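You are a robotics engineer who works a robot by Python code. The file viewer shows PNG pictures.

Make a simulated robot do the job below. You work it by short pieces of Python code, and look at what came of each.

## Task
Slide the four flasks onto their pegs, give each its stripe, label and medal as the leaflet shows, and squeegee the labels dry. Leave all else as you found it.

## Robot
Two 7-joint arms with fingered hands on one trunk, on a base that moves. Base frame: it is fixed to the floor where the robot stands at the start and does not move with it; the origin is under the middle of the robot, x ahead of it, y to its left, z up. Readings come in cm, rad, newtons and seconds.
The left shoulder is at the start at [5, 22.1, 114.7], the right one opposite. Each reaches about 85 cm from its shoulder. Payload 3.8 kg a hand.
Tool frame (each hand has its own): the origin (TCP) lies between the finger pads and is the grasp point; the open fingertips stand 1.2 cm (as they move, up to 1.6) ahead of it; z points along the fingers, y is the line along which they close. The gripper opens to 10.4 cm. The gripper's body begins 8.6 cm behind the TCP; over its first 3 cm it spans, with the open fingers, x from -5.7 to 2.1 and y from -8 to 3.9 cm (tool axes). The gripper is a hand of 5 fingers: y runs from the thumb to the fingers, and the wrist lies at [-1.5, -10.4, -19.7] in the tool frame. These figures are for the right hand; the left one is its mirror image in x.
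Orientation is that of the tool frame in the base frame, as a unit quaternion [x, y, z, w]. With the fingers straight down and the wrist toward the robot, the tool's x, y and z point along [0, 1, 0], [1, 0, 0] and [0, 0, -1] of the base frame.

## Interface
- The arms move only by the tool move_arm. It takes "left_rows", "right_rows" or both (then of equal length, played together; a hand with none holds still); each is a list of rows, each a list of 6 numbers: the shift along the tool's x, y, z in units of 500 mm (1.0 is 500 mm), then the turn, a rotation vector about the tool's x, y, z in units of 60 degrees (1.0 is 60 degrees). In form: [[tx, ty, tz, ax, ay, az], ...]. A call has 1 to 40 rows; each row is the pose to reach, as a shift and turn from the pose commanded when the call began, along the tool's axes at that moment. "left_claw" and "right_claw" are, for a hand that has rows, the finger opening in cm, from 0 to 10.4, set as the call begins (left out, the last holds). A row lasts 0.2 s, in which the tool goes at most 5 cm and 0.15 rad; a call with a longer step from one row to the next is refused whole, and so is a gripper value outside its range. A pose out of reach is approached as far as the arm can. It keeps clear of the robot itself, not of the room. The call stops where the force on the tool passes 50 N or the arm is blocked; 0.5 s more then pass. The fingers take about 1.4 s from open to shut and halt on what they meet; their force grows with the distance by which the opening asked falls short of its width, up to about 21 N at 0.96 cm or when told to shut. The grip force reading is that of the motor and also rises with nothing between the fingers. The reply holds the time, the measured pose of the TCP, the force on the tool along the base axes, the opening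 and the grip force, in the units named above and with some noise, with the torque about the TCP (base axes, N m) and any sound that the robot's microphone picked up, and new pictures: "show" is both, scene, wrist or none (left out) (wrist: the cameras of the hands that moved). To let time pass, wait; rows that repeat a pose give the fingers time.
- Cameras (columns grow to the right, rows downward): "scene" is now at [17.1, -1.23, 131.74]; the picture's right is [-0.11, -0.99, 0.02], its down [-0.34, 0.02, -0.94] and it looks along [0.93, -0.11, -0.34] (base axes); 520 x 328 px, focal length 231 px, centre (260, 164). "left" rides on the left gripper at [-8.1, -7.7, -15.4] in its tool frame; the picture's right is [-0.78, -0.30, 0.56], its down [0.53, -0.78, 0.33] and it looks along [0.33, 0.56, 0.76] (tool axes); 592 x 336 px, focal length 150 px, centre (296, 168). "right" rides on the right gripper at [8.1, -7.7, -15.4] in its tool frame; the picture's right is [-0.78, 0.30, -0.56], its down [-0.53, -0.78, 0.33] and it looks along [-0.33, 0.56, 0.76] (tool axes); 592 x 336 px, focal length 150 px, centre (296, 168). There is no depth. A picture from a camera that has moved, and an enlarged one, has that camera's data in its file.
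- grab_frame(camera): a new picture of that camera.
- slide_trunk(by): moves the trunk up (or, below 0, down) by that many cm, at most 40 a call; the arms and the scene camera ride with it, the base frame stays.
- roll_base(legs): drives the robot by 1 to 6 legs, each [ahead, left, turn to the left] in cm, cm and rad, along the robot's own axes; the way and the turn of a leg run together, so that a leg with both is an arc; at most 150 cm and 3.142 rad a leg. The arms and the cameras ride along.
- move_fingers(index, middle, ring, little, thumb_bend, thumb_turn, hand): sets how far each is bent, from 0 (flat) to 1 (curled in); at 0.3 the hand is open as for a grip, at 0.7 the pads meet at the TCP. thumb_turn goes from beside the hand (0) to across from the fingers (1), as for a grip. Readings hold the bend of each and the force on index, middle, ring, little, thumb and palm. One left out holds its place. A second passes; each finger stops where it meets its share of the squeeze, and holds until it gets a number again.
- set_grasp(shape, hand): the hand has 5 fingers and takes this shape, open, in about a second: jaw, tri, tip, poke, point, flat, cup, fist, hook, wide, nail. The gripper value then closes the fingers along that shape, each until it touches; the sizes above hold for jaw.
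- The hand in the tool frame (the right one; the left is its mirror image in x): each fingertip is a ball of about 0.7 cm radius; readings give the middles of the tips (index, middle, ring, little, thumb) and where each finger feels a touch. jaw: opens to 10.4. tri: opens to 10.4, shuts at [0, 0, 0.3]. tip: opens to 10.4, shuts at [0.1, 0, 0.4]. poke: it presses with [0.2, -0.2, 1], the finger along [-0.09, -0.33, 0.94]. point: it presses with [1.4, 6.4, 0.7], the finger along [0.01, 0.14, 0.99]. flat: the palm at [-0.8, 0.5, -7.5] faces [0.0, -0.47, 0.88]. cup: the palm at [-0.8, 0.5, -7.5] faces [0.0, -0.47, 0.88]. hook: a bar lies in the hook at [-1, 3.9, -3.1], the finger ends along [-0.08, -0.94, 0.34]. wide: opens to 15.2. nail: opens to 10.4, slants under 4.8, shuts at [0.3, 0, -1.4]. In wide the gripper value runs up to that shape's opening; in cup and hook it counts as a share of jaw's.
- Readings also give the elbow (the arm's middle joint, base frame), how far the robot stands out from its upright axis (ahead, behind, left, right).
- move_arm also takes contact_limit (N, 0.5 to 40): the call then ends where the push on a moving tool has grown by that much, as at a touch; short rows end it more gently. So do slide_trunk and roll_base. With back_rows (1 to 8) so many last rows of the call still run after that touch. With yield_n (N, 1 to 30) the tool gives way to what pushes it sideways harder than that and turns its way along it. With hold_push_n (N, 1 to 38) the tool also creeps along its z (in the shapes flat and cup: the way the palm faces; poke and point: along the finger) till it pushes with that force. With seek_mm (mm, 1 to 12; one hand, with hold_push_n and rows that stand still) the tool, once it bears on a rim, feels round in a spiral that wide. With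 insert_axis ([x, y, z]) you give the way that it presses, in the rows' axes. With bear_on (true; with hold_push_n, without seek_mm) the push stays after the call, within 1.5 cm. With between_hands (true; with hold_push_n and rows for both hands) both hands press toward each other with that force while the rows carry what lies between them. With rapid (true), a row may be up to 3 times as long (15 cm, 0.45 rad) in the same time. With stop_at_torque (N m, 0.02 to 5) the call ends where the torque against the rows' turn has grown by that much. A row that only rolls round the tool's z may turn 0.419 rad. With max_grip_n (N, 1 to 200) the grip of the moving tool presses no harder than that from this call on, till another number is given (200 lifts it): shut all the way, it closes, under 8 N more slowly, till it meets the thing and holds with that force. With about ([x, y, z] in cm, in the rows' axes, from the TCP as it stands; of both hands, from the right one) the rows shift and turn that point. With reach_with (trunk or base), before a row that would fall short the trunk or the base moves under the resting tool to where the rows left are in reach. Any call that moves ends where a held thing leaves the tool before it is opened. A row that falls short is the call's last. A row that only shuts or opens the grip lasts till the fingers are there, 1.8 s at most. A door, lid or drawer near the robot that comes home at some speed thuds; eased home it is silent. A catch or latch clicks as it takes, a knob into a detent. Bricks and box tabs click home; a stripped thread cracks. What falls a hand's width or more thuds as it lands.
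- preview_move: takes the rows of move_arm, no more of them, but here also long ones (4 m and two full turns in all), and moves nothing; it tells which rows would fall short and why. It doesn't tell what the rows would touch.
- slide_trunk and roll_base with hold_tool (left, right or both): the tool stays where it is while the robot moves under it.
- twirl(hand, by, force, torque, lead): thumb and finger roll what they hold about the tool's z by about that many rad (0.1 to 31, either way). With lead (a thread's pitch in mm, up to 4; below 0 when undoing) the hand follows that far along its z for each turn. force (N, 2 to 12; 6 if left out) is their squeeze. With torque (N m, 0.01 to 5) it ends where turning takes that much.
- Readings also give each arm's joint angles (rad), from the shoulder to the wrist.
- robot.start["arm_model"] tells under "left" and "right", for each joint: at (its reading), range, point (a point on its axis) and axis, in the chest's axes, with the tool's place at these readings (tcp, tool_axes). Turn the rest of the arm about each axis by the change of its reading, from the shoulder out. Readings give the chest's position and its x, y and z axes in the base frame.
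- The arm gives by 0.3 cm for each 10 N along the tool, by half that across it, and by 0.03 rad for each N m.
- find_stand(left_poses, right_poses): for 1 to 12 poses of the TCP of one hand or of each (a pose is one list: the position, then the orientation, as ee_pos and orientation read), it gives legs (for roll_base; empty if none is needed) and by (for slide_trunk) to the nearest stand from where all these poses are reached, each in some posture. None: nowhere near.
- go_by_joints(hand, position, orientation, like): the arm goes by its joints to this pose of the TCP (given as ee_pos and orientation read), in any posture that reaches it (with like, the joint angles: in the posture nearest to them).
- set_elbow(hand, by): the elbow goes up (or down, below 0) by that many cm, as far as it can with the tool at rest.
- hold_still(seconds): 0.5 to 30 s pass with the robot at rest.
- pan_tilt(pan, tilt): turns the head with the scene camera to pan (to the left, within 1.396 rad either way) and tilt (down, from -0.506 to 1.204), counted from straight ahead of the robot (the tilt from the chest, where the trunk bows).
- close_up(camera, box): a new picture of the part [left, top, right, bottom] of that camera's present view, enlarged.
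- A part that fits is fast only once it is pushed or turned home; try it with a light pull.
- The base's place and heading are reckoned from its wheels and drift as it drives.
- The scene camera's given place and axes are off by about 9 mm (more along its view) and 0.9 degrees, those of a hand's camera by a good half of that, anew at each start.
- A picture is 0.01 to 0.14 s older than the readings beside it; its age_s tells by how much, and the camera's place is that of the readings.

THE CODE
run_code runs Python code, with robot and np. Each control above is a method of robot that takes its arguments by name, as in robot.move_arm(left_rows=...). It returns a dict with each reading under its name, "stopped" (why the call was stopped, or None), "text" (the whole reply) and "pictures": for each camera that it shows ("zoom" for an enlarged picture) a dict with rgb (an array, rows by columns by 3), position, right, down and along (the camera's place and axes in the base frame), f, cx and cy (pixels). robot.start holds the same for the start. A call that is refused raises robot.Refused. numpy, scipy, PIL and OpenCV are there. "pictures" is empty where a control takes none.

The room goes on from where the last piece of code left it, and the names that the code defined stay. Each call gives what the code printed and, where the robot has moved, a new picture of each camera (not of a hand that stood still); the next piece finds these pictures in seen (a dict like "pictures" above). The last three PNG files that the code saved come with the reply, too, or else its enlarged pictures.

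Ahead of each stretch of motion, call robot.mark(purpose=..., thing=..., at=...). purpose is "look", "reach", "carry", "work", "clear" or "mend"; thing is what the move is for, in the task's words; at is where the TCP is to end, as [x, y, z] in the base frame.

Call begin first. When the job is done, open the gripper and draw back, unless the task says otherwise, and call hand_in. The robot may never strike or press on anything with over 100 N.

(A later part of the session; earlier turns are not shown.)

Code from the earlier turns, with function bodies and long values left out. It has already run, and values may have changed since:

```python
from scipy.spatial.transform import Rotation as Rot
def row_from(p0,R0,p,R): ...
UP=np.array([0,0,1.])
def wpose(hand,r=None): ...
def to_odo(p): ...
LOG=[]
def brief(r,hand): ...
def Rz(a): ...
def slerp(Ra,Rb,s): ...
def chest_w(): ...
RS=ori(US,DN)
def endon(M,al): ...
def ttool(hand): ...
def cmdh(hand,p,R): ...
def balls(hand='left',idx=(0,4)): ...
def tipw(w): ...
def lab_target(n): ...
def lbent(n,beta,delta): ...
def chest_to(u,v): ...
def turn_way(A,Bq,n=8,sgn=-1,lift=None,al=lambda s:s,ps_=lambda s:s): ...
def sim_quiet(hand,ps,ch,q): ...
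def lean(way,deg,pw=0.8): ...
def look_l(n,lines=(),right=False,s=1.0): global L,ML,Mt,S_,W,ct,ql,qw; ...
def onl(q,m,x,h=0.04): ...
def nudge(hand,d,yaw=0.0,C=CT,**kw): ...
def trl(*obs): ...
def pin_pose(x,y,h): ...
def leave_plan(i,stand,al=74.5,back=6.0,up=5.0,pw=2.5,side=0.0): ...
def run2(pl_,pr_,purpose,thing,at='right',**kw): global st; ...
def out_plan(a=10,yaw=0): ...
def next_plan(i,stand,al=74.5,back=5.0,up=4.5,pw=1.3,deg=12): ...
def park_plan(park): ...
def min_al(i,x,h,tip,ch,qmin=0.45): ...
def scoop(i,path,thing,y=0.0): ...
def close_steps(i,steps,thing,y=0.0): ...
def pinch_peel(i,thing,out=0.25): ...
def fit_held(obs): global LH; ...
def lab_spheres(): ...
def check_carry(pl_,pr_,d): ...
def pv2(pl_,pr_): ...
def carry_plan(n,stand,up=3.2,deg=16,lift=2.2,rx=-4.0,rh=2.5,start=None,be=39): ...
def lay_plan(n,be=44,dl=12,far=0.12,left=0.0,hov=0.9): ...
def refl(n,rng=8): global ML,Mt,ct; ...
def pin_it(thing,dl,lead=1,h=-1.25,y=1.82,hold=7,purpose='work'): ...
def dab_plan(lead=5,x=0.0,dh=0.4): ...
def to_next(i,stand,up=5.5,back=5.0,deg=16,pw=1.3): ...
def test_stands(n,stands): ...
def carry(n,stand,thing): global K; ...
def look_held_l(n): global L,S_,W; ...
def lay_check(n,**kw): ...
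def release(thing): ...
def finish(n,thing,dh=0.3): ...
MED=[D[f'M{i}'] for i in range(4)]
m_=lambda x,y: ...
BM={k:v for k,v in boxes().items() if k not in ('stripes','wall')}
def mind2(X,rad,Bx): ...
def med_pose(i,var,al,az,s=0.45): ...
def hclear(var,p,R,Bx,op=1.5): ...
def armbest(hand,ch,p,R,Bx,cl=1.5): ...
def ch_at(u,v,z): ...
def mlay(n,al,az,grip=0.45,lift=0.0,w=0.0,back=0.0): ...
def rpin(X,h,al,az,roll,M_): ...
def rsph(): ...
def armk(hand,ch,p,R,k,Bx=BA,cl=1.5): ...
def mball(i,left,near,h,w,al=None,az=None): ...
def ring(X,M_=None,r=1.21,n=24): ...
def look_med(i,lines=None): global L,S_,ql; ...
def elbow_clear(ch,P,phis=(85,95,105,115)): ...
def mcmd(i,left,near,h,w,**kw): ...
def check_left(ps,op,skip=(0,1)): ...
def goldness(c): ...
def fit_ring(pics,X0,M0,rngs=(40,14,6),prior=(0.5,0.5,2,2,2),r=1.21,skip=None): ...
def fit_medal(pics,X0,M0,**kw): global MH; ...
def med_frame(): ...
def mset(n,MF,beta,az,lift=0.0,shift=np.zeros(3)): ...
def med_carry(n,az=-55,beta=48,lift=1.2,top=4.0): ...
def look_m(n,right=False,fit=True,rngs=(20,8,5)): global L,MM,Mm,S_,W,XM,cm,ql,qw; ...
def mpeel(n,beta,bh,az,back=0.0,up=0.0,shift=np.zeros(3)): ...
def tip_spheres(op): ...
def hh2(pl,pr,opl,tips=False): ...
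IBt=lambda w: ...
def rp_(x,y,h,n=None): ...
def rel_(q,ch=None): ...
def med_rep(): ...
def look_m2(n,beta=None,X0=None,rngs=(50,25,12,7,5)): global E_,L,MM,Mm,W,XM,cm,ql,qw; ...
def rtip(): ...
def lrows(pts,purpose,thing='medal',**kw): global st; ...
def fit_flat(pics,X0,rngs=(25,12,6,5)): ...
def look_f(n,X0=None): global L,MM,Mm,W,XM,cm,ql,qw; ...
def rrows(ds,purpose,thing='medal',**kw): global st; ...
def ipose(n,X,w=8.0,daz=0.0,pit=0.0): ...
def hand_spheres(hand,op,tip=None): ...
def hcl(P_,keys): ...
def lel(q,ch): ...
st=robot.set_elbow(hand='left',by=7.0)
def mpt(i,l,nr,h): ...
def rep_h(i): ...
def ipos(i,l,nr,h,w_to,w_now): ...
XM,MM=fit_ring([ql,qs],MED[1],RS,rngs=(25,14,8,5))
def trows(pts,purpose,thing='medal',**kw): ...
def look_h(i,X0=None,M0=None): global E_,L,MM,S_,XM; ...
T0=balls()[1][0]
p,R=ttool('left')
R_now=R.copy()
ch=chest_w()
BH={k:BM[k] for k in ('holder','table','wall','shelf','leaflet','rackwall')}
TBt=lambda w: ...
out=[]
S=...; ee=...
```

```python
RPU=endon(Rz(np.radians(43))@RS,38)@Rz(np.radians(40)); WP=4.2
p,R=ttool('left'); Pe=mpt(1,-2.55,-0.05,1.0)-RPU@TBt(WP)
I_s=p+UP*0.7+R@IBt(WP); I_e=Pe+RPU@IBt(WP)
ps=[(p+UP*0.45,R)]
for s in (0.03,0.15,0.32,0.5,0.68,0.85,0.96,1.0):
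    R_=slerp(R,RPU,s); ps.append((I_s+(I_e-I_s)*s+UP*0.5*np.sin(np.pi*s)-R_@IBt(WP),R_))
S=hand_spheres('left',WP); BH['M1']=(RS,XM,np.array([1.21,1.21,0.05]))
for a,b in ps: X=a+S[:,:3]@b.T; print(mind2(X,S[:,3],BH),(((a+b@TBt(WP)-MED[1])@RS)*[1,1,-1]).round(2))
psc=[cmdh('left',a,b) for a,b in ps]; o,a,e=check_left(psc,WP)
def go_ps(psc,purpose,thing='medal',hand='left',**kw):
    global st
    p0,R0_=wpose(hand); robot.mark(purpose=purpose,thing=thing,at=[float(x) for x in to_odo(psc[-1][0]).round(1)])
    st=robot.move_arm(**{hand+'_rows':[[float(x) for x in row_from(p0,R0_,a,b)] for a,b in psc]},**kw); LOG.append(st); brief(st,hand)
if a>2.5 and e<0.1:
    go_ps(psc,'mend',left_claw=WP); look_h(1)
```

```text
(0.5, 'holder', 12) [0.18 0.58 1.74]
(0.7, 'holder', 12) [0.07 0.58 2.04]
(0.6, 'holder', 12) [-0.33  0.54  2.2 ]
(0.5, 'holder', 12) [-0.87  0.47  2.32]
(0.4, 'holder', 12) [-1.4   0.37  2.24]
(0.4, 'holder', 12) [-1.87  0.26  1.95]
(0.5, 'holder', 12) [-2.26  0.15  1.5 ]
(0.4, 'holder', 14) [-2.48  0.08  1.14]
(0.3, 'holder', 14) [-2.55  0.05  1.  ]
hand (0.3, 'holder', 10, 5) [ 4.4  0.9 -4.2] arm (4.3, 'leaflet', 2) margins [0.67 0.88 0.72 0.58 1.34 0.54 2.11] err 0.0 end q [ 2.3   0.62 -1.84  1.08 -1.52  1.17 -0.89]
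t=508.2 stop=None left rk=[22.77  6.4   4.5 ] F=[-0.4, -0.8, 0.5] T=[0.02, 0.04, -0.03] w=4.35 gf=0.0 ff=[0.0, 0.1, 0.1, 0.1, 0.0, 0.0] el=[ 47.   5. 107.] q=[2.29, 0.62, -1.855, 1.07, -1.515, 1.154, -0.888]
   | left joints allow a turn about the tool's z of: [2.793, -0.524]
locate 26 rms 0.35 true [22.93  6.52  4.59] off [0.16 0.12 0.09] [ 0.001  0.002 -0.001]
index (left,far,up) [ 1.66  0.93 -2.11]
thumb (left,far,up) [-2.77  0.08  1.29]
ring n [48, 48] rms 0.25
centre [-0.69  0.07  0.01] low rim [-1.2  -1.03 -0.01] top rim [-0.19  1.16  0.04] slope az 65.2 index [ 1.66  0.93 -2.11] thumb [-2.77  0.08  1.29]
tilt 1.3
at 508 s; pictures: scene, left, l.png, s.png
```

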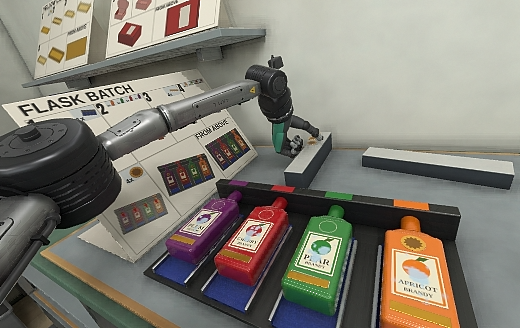

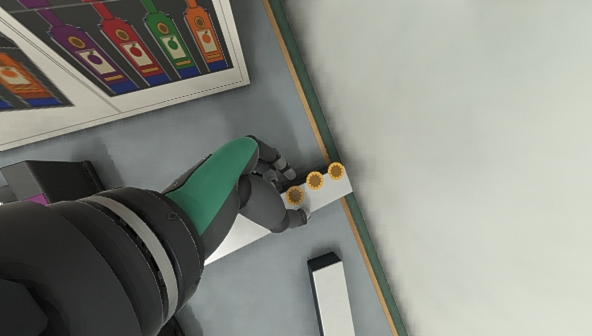

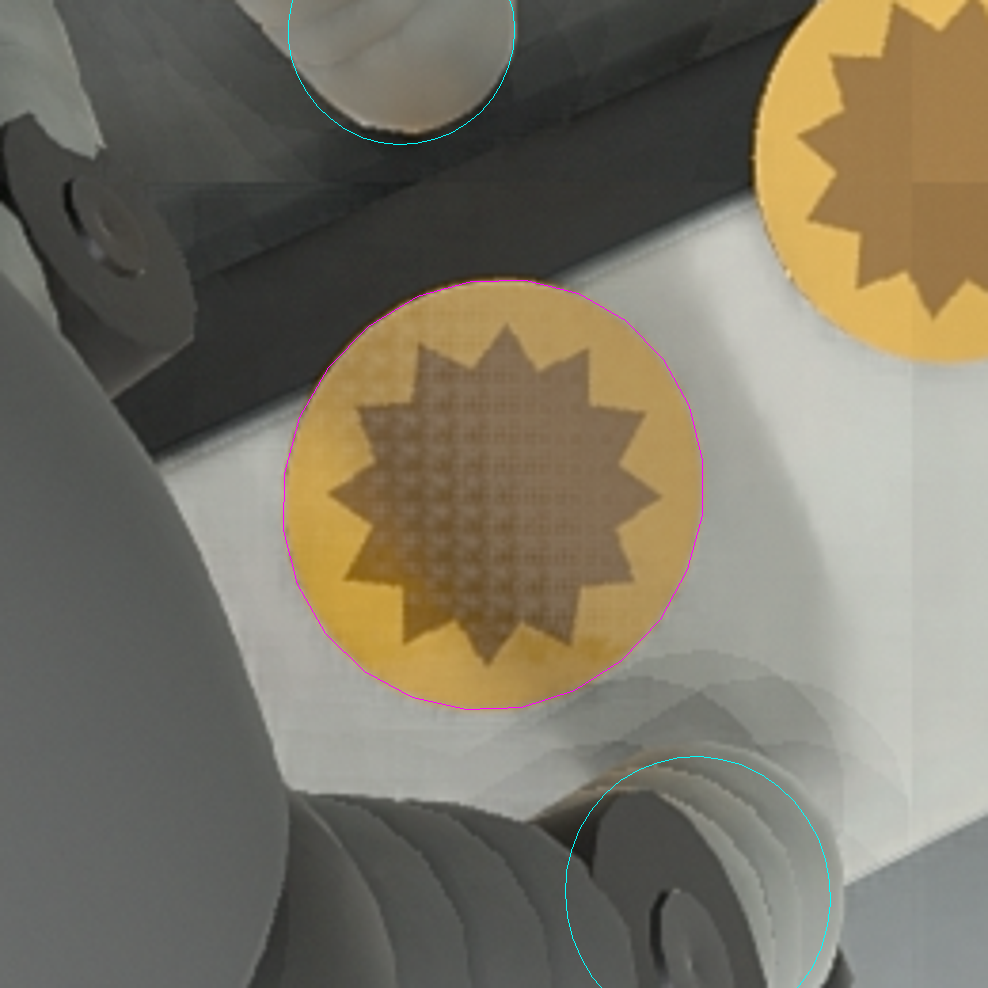

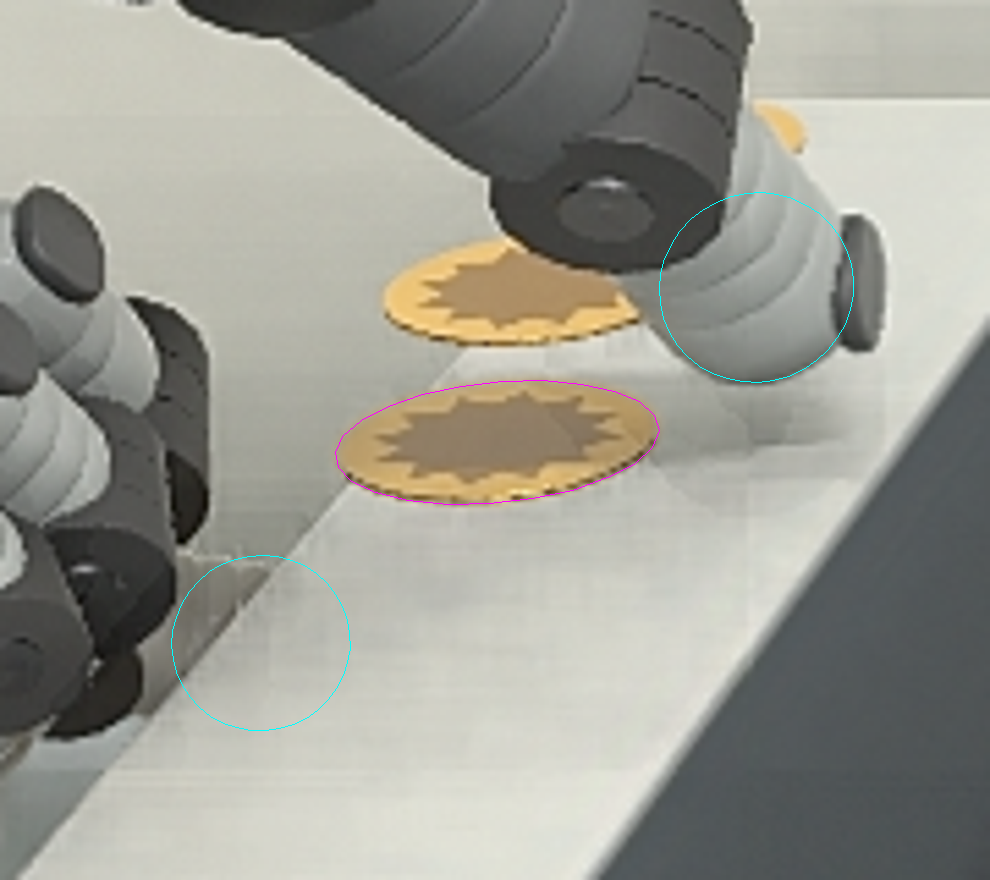

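```python
trows([mpt(1,l,-0.08,h) for l,h in ((-2.65,1.0),(-2.55,0.72),(-2.48,0.55),(-2.35,0.5),(-2.2,0.5),(-2.05,0.5),(-1.9,0.5),(-1.78,0.5))],'mend')
look_h(1,XM+RS[:,0]*0.15)
```

```text
t=510.2 stop=None left rk=[22.83  7.38  3.9 ] F=[-0.7, -1.0, 3.0] T=[-0.09, -0.01, 0.02] w=4.26 gf=0.1 ff=[0.0, 0.0, 0.0, 0.0, 2.6, 0.0] el=[ 47.   5. 106.] q=[2.276, 0.635, -1.855, 1.068, -1.517, 1.141, -0.902]
   | left_touch: [-, -, -, -, [0.31, -2.94, 0.89]]
   | left joints allow a turn about the tool's z of: [2.793, -0.524]
locate 26 rms 0.35 true [22.98  7.39  3.85] off [ 0.16  0.01 -0.04] [ 0.003 -0.002  0.   ]
index (left,far,up) [ 2.53  0.97 -2.85]
thumb (left,far,up) [-1.89  0.12  0.57]
ring n [33, 32] rms 0.28
centre [-0.69  0.07 -0.  ] low rim [-1.7  -0.61 -0.03] top rim [0.31 0.74 0.03] slope az 34.0 index [ 2.53  0.97 -2.85] thumb [-1.89  0.12  0.57]
tilt 1.4
at 510 s; pictures: scene, left, l.png, s.png
```

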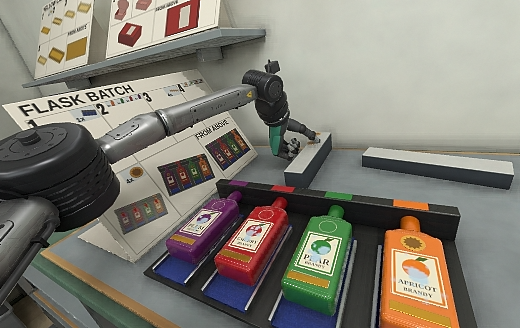

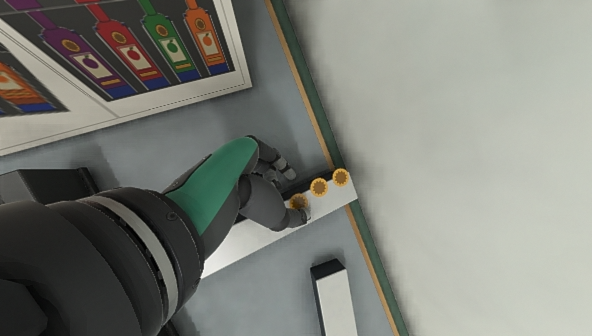

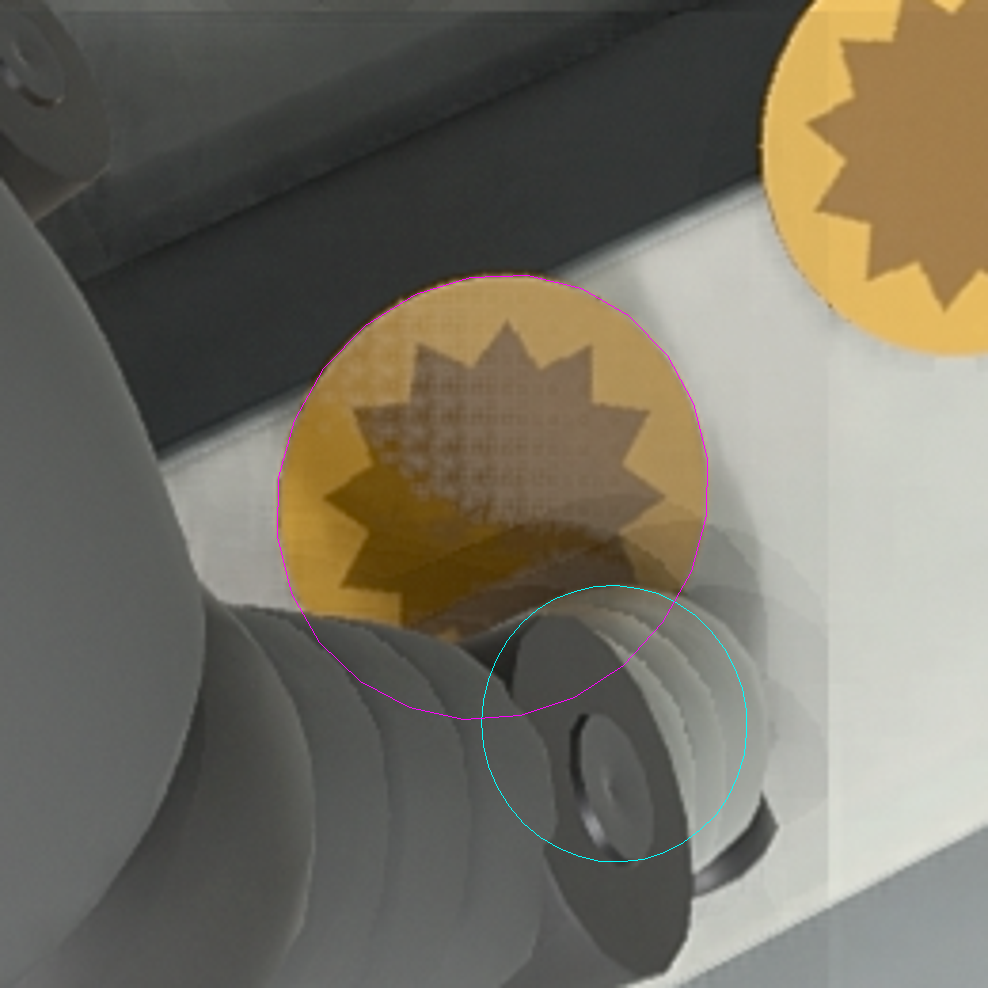

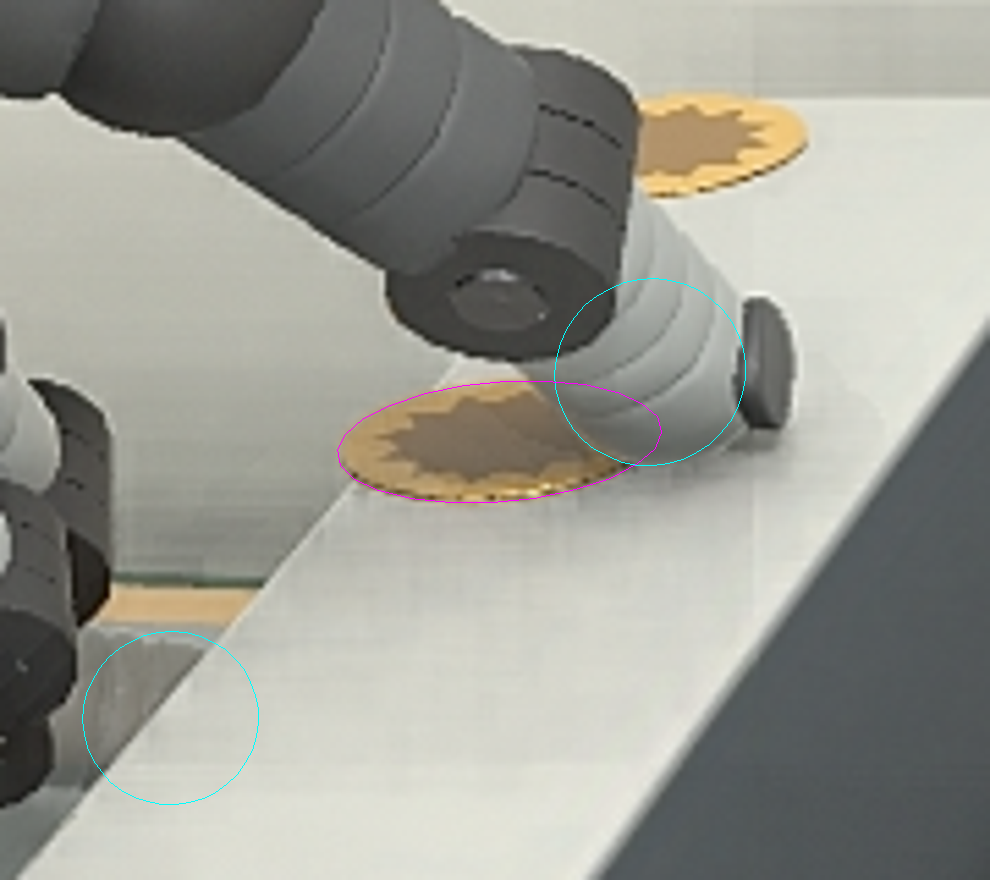

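```python
T0=balls()[1][0]
trows([T0+RS[:,0]*l+UP*h for l,h in ((0.1,-0.03),(0.22,-0.05),(0.33,-0.05))],'mend')
look_h(1,XM+RS[:,0]*0.1)
```

```text
t=511.3 stop=None left rk=[22.81  7.51  3.84] F=[0.8, -1.4, 4.3] T=[-0.09, -0.01, 0.01] w=4.19 gf=0.0 ff=[0.1, 0.1, 0.0, 0.0, 3.6, 0.1] el=[ 47.   5. 107.] q=[2.276, 0.639, -1.854, 1.065, -1.515, 1.147, -0.913]
   | left_touch: [-, -, -, -, [0.36, -2.7, 0.82]]
   | left joints allow a turn about the tool's z of: [2.793, -0.524]
locate 26 rms 0.36 true [22.95  7.69  3.92] off [0.14 0.18 0.08] [ 0.001  0.001 -0.   ]
index (left,far,up) [ 2.83  0.93 -2.78]
thumb (left,far,up) [-1.36  0.27  0.54]
ring n [29, 31] rms 0.28
centre [-0.7   0.07  0.01] low rim [-1.71 -0.6  -0.02] top rim [0.31 0.73 0.04] slope az 33.4 index [ 2.83  0.93 -2.78] thumb [-1.36  0.27  0.54]
tilt 1.5
at 511 s; pictures: scene, l.png, s.png
```

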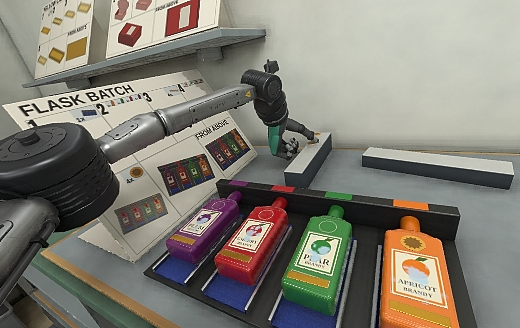

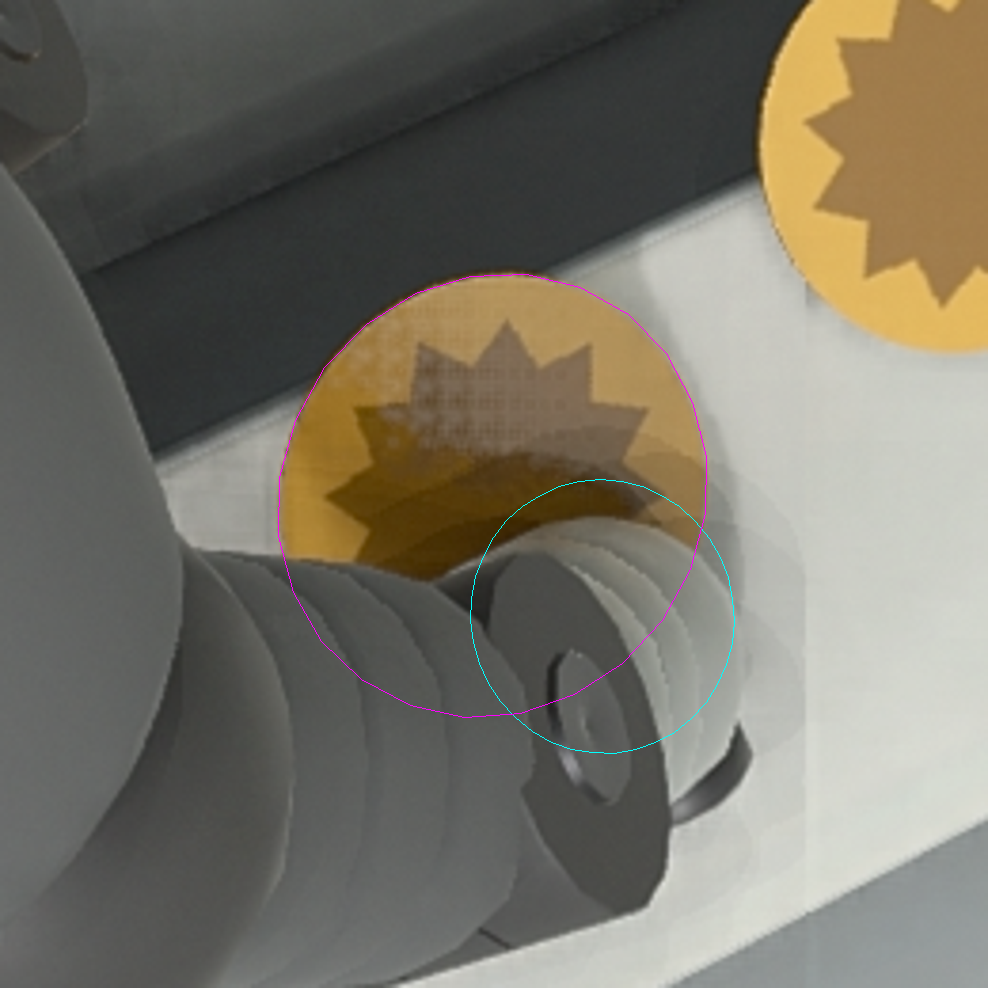

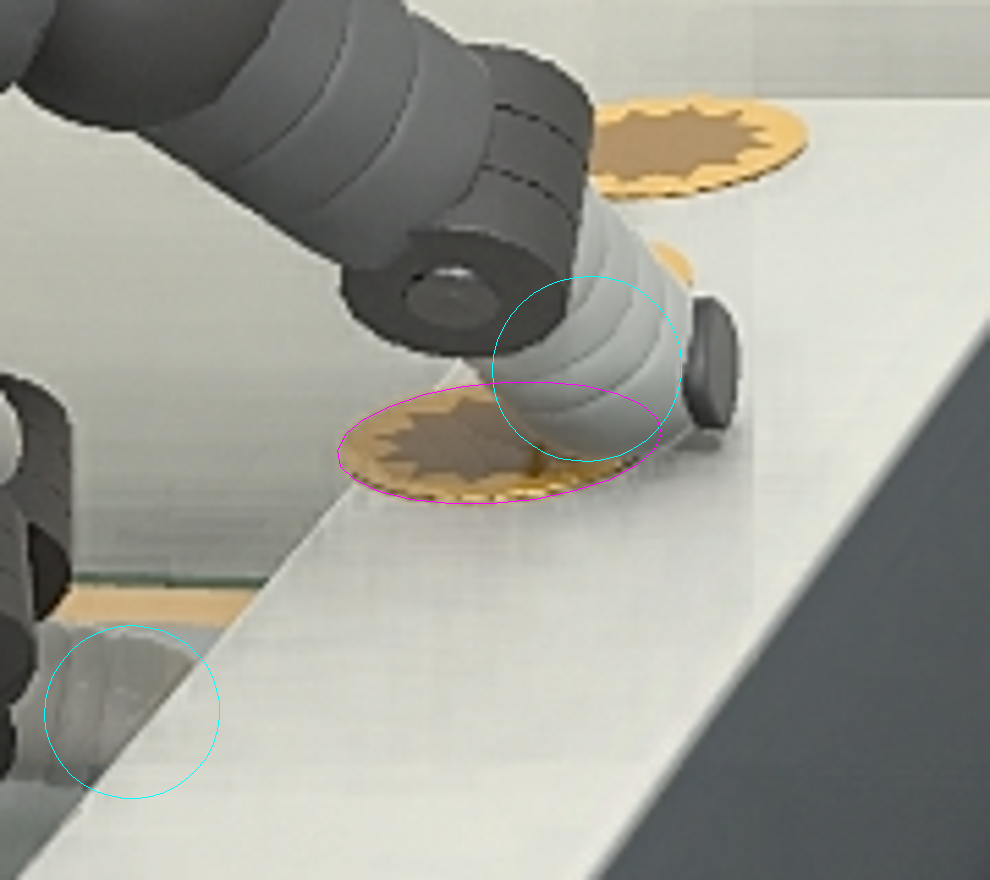

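```python
I0=balls()[0][0]; p,R=ttool('left'); S=hand_spheres('left',WP)
pts=[I0+UP*0.45]+[mpt(1,*a) for a in ((2.3,-0.7,-1.75),(1.55,-0.3,-1.35),(1.1,-0.1,-1.0),(0.97,-0.07,-0.75),(0.95,-0.07,-0.55),(0.95,-0.07,-0.38),(0.95,-0.07,-0.25))]
for X_ in pts: X=p+X_-I0+S[:,:3]@R.T; print(mind2(X[1:],S[1:,3],{k:v for k,v in BH.items() if k!='M1'}))
```

```text
(0.2, 'holder', 13)
(0.8, 'holder', 13)
(0.6, 'holder', 8)
(0.3, 'holder', 11)
(0.3, 'holder', 11)
(0.4, 'holder', 11)
(0.6, 'holder', 11)
(0.7, 'holder', 11)
at 511 s; pictures: none, as the robot has not moved
```

```python
lrows(pts,'mend')
look_h(1)
```

```text
t=513.3 stop=None left rk=[21.98  5.81  6.16] F=[-0.6, 0.2, 0.3] T=[0.04, 0.01, -0.02] w=4.14 gf=0.0 ff=[0.0, 0.0, 0.0, 0.1, 0.0, 0.0] el=[ 47.   5. 107.] q=[2.32, 0.625, -1.841, 1.098, -1.52, 1.197, -0.869]
   | left joints allow a turn about the tool's z of: [2.967, -0.524]
locate 27 rms 0.42 true [22.11  5.92  6.26] off [0.13 0.11 0.1 ] [0.001 0.003 0.001]
index (left,far,up) [ 1.05  0.11 -0.44]
thumb (left,far,up) [-3.25 -0.66  2.83]
ring n [48, 48] rms 0.26
centre [-0.7   0.06  0.  ] low rim [-0.92 -1.13 -0.02] top rim [-0.48  1.25  0.02] slope az 79.4 index [ 1.05  0.11 -0.44] thumb [-3.25 -0.66  2.83]
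tilt 0.9
at 513 s; pictures: scene, left, l.png, s.png
```

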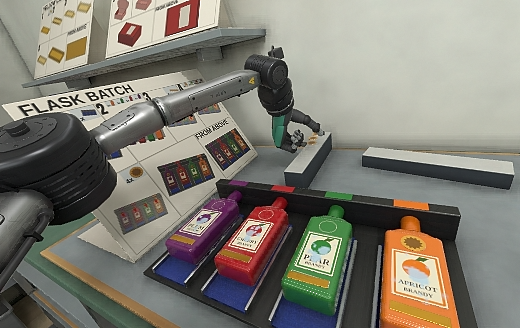

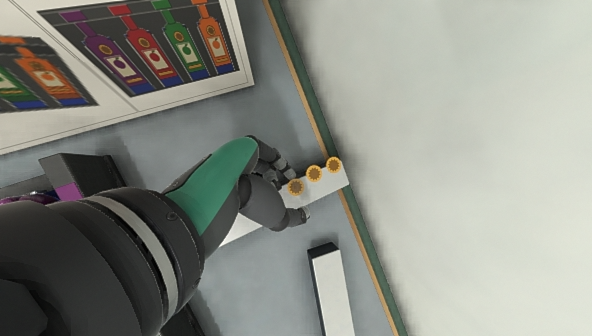

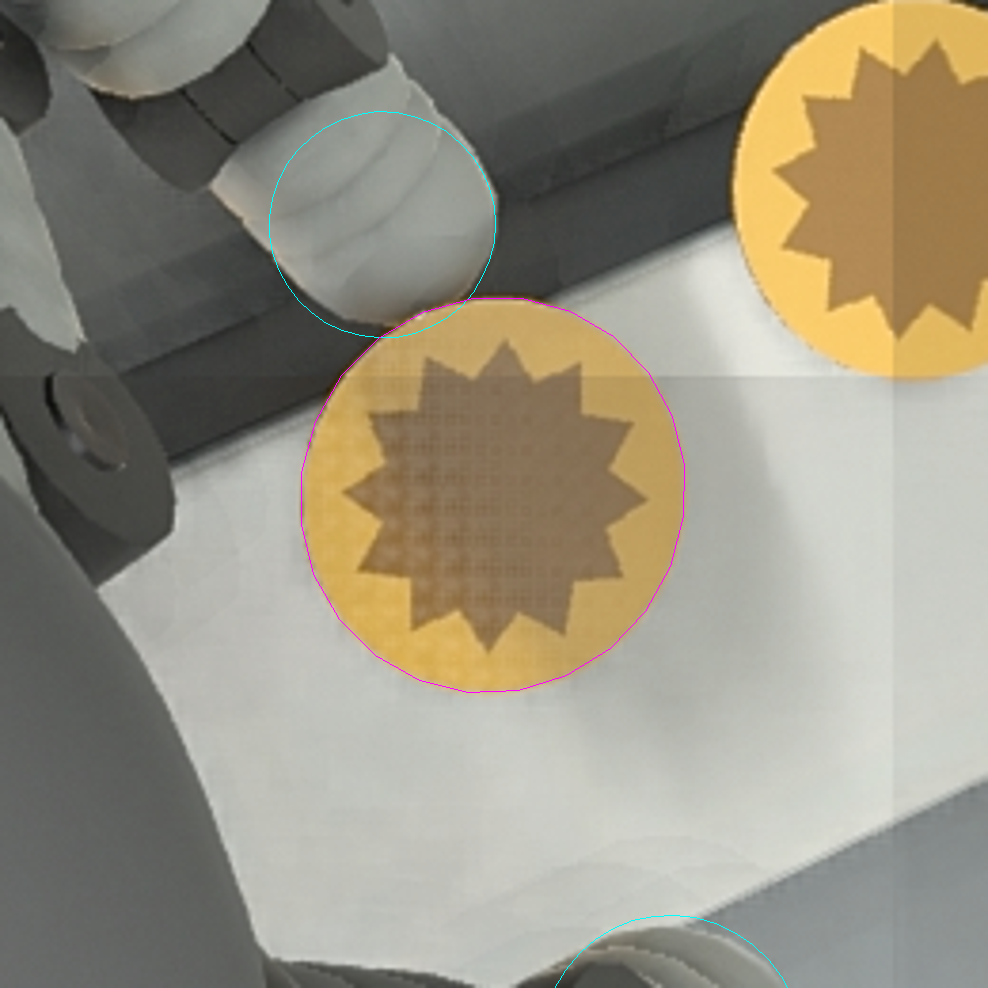

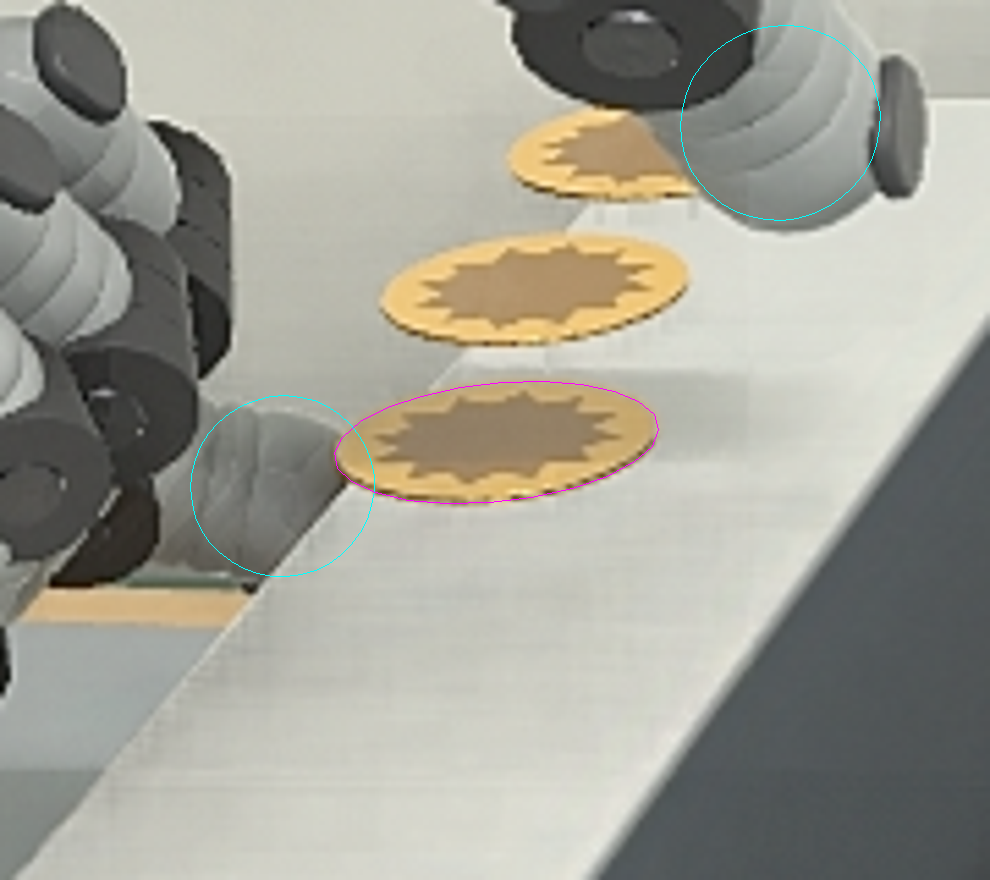

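```python
I0=balls()[0][0]
lrows([I0+RS[:,0]*l+UP*h for l,h in ((-0.1,0.03),(-0.15,0.12),(-0.15,0.24),(-0.15,0.35))],'mend')
look_h(1)
```

```text
t=514.3 stop=None left rk=[21.88  5.69  6.49] F=[-0.5, -1.9, 0.6] T=[-0.01, -0.01, 0.0] w=4.18 gf=0.1 ff=[0.1, 0.0, 0.0, 0.1, 0.1, 0.0] el=[ 47.   5. 107.] q=[2.323, 0.621, -1.84, 1.098, -1.52, 1.203, -0.867]
   | left joints allow a turn about the tool's z of: [2.967, -0.524]
locate 24 rms 0.19 true [22.07  5.75  6.52] off [0.18 0.06 0.03] [0.003 0.003 0.   ]
index (left,far,up) [ 0.92  0.09 -0.23]
thumb (left,far,up) [-3.42 -0.7   3.08]
ring n [48, 48] rms 0.22
centre [-0.88  0.04 -0.01] low rim [-1.67 -0.89 -0.03] top rim [-0.1   0.96  0.02] slope az 49.8 index [ 0.92  0.09 -0.23] thumb [-3.42 -0.7   3.08]
tilt 1.1
at 514 s; pictures: scene, left, l.png, s.png
```

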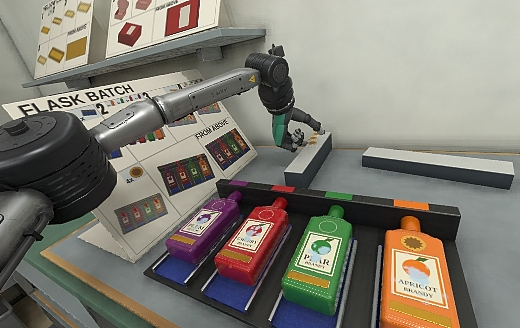

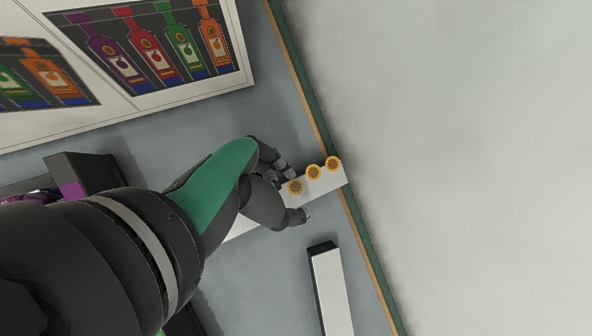

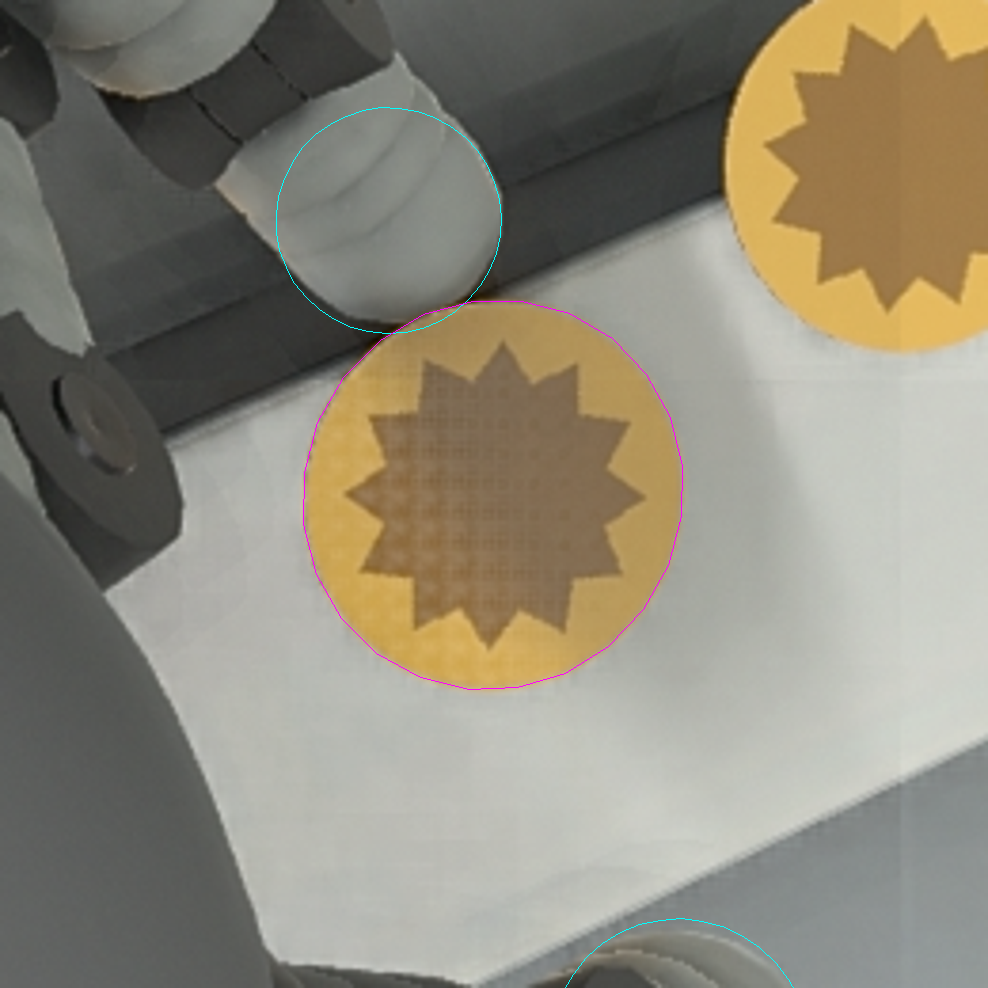

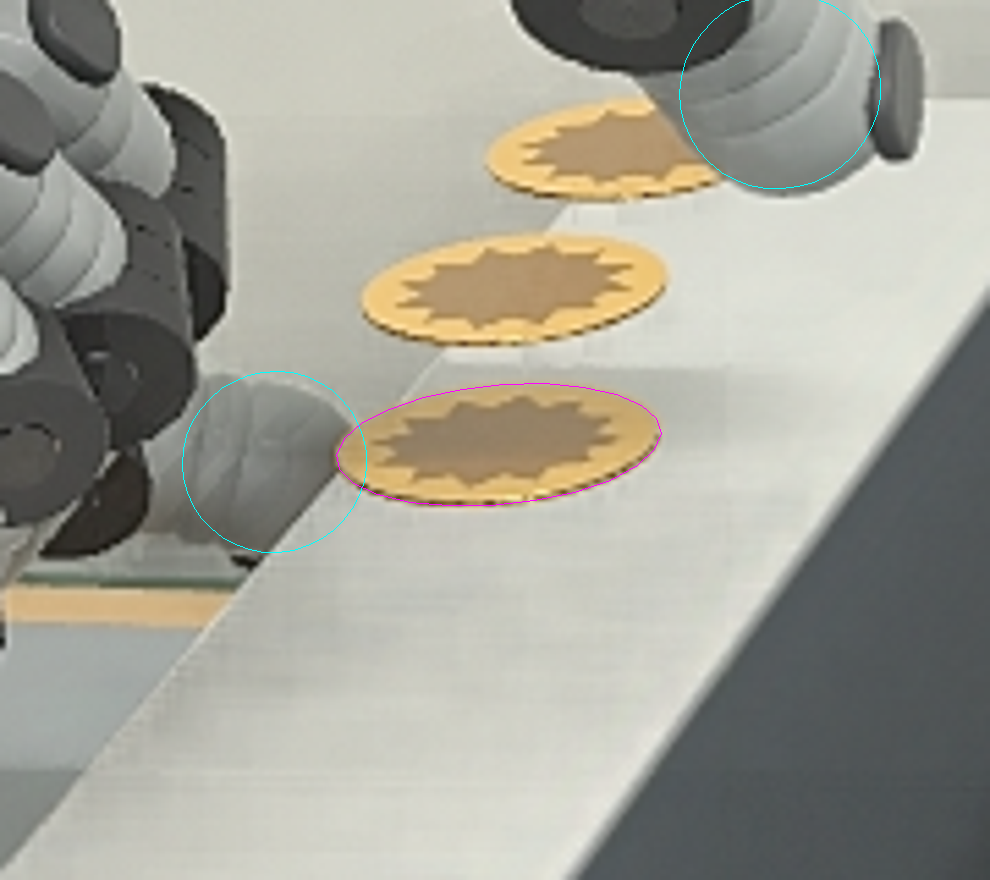

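```python
T0=balls()[1][0]
pts=[T0+RS[:,0]*0.35-UP*0.25,mpt(1,-2.85,0.3,2.0),mpt(1,-2.72,0.0,1.2)]+[mpt(1,l,-0.03,h) for l,h in ((-2.68,0.78),(-2.62,0.58),(-2.5,0.53),(-2.35,0.53),(-2.2,0.53),(-2.05,0.53),(-1.9,0.53))]
p,R=ttool('left'); keep=[k for k in range(1,len(S)) if k!=14]
print([mind2((p+X_-T0+S[:,:3]@R.T)[keep],S[keep,3],{k:v for k,v in BH.items() if k!='M1'})[0] for X_ in pts])
trows(pts,'mend')
look_h(1,XM+RS[:,0]*0.15)
```

```text
[0.7, 0.5, 0.5, 0.5, 0.6, 0.7, 0.9, 1.0, 1.2, 1.3]
t=516.7 stop=None left rk=[22.79  7.16  3.92] F=[-0.1, -0.6, -0.1] T=[-0.06, 0.01, 0.0] w=4.39 gf=0.1 ff=[0.0, 0.0, 0.1, 0.1, 0.3, 0.0] el=[ 47.   5. 106.] q=[2.274, 0.635, -1.843, 1.073, -1.529, 1.155, -0.897]
   | left_touch: [-, -, -, -, [0.43, -2.43, 0.76]]
   | left joints allow a turn about the tool's z of: [2.793, -0.524]
locate 26 rms 0.32 true [22.86  7.22  4.  ] off [0.06 0.06 0.08] [0.001 0.    0.001]
index (left,far,up) [ 2.41  0.86 -2.76]
thumb (left,far,up) [-1.93  0.04  0.69]
ring n [45, 37] rms 0.46
centre [-0.5   0.04  0.01] low rim [-1.22 -0.93 -0.02] top rim [0.22 1.01 0.03] slope az 53.4 index [ 2.41  0.86 -2.76] thumb [-1.93  0.04  0.69]
tilt 1.2
at 517 s; pictures: scene, left, l.png, s.png
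```

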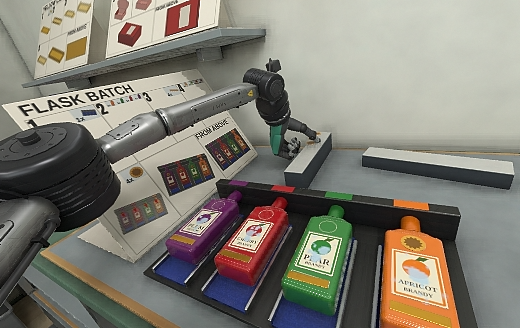

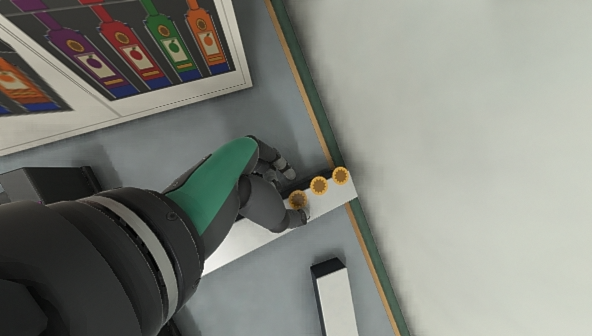

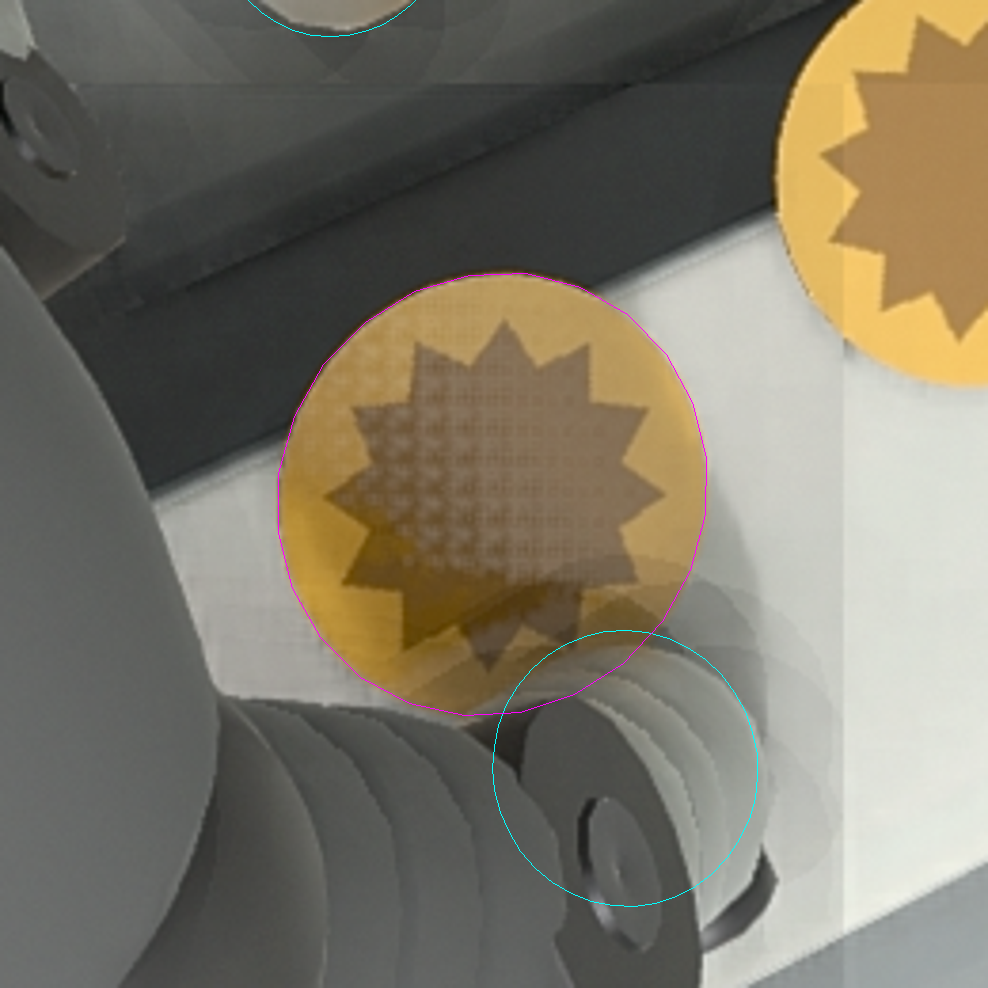

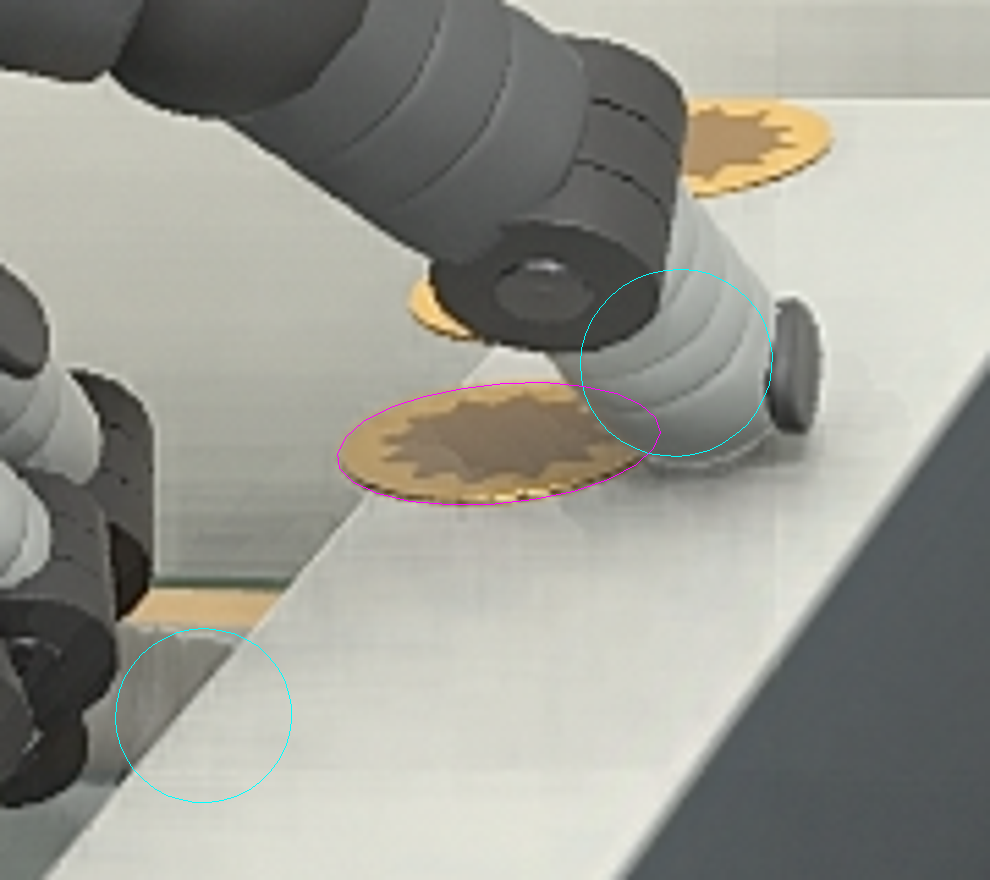

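```python
T0=balls()[1][0]
trows([T0+RS[:,0]*l+UP*h for l,h in ((0.1,-0.03),(0.25,-0.04),(0.4,-0.04),(0.51,-0.04),(0.56,-0.04))],'mend')
look_h(1,XM+RS[:,0]*0.5)
```

```text
t=518.2 stop=None left rk=[22.61  7.68  3.98] F=[0.1, -0.2, 1.0] T=[-0.03, 0.02, 0.01] w=4.34 gf=0.1 ff=[0.1, 0.0, 0.1, 0.1, 1.0, 0.1] el=[ 47.   5. 106.] q=[2.272, 0.644, -1.841, 1.072, -1.529, 1.155, -0.909]
   | left_touch: [-, -, -, -, [0.3, -2.54, 0.79]]
   | left joints allow a turn about the tool's z of: [2.793, -0.524]
locate 34 rms 0.75 true [22.76  7.8   4.09] off [0.15 0.12 0.11] [0.002 0.002 0.002]
index (left,far,up) [ 2.98  0.75 -2.66]
thumb (left,far,up) [-1.3  -0.06  0.62]
ring n [44, 35] rms 0.44
centre [ 0.02  0.05 -0.  ] low rim [-0.44 -1.07 -0.03] top rim [0.48 1.17 0.02] slope az 67.7 index [ 2.98  0.75 -2.66] thumb [-1.3  -0.06  0.62]
tilt 1.2
at 518 s; pictures: scene, left, l.png, s.png
```

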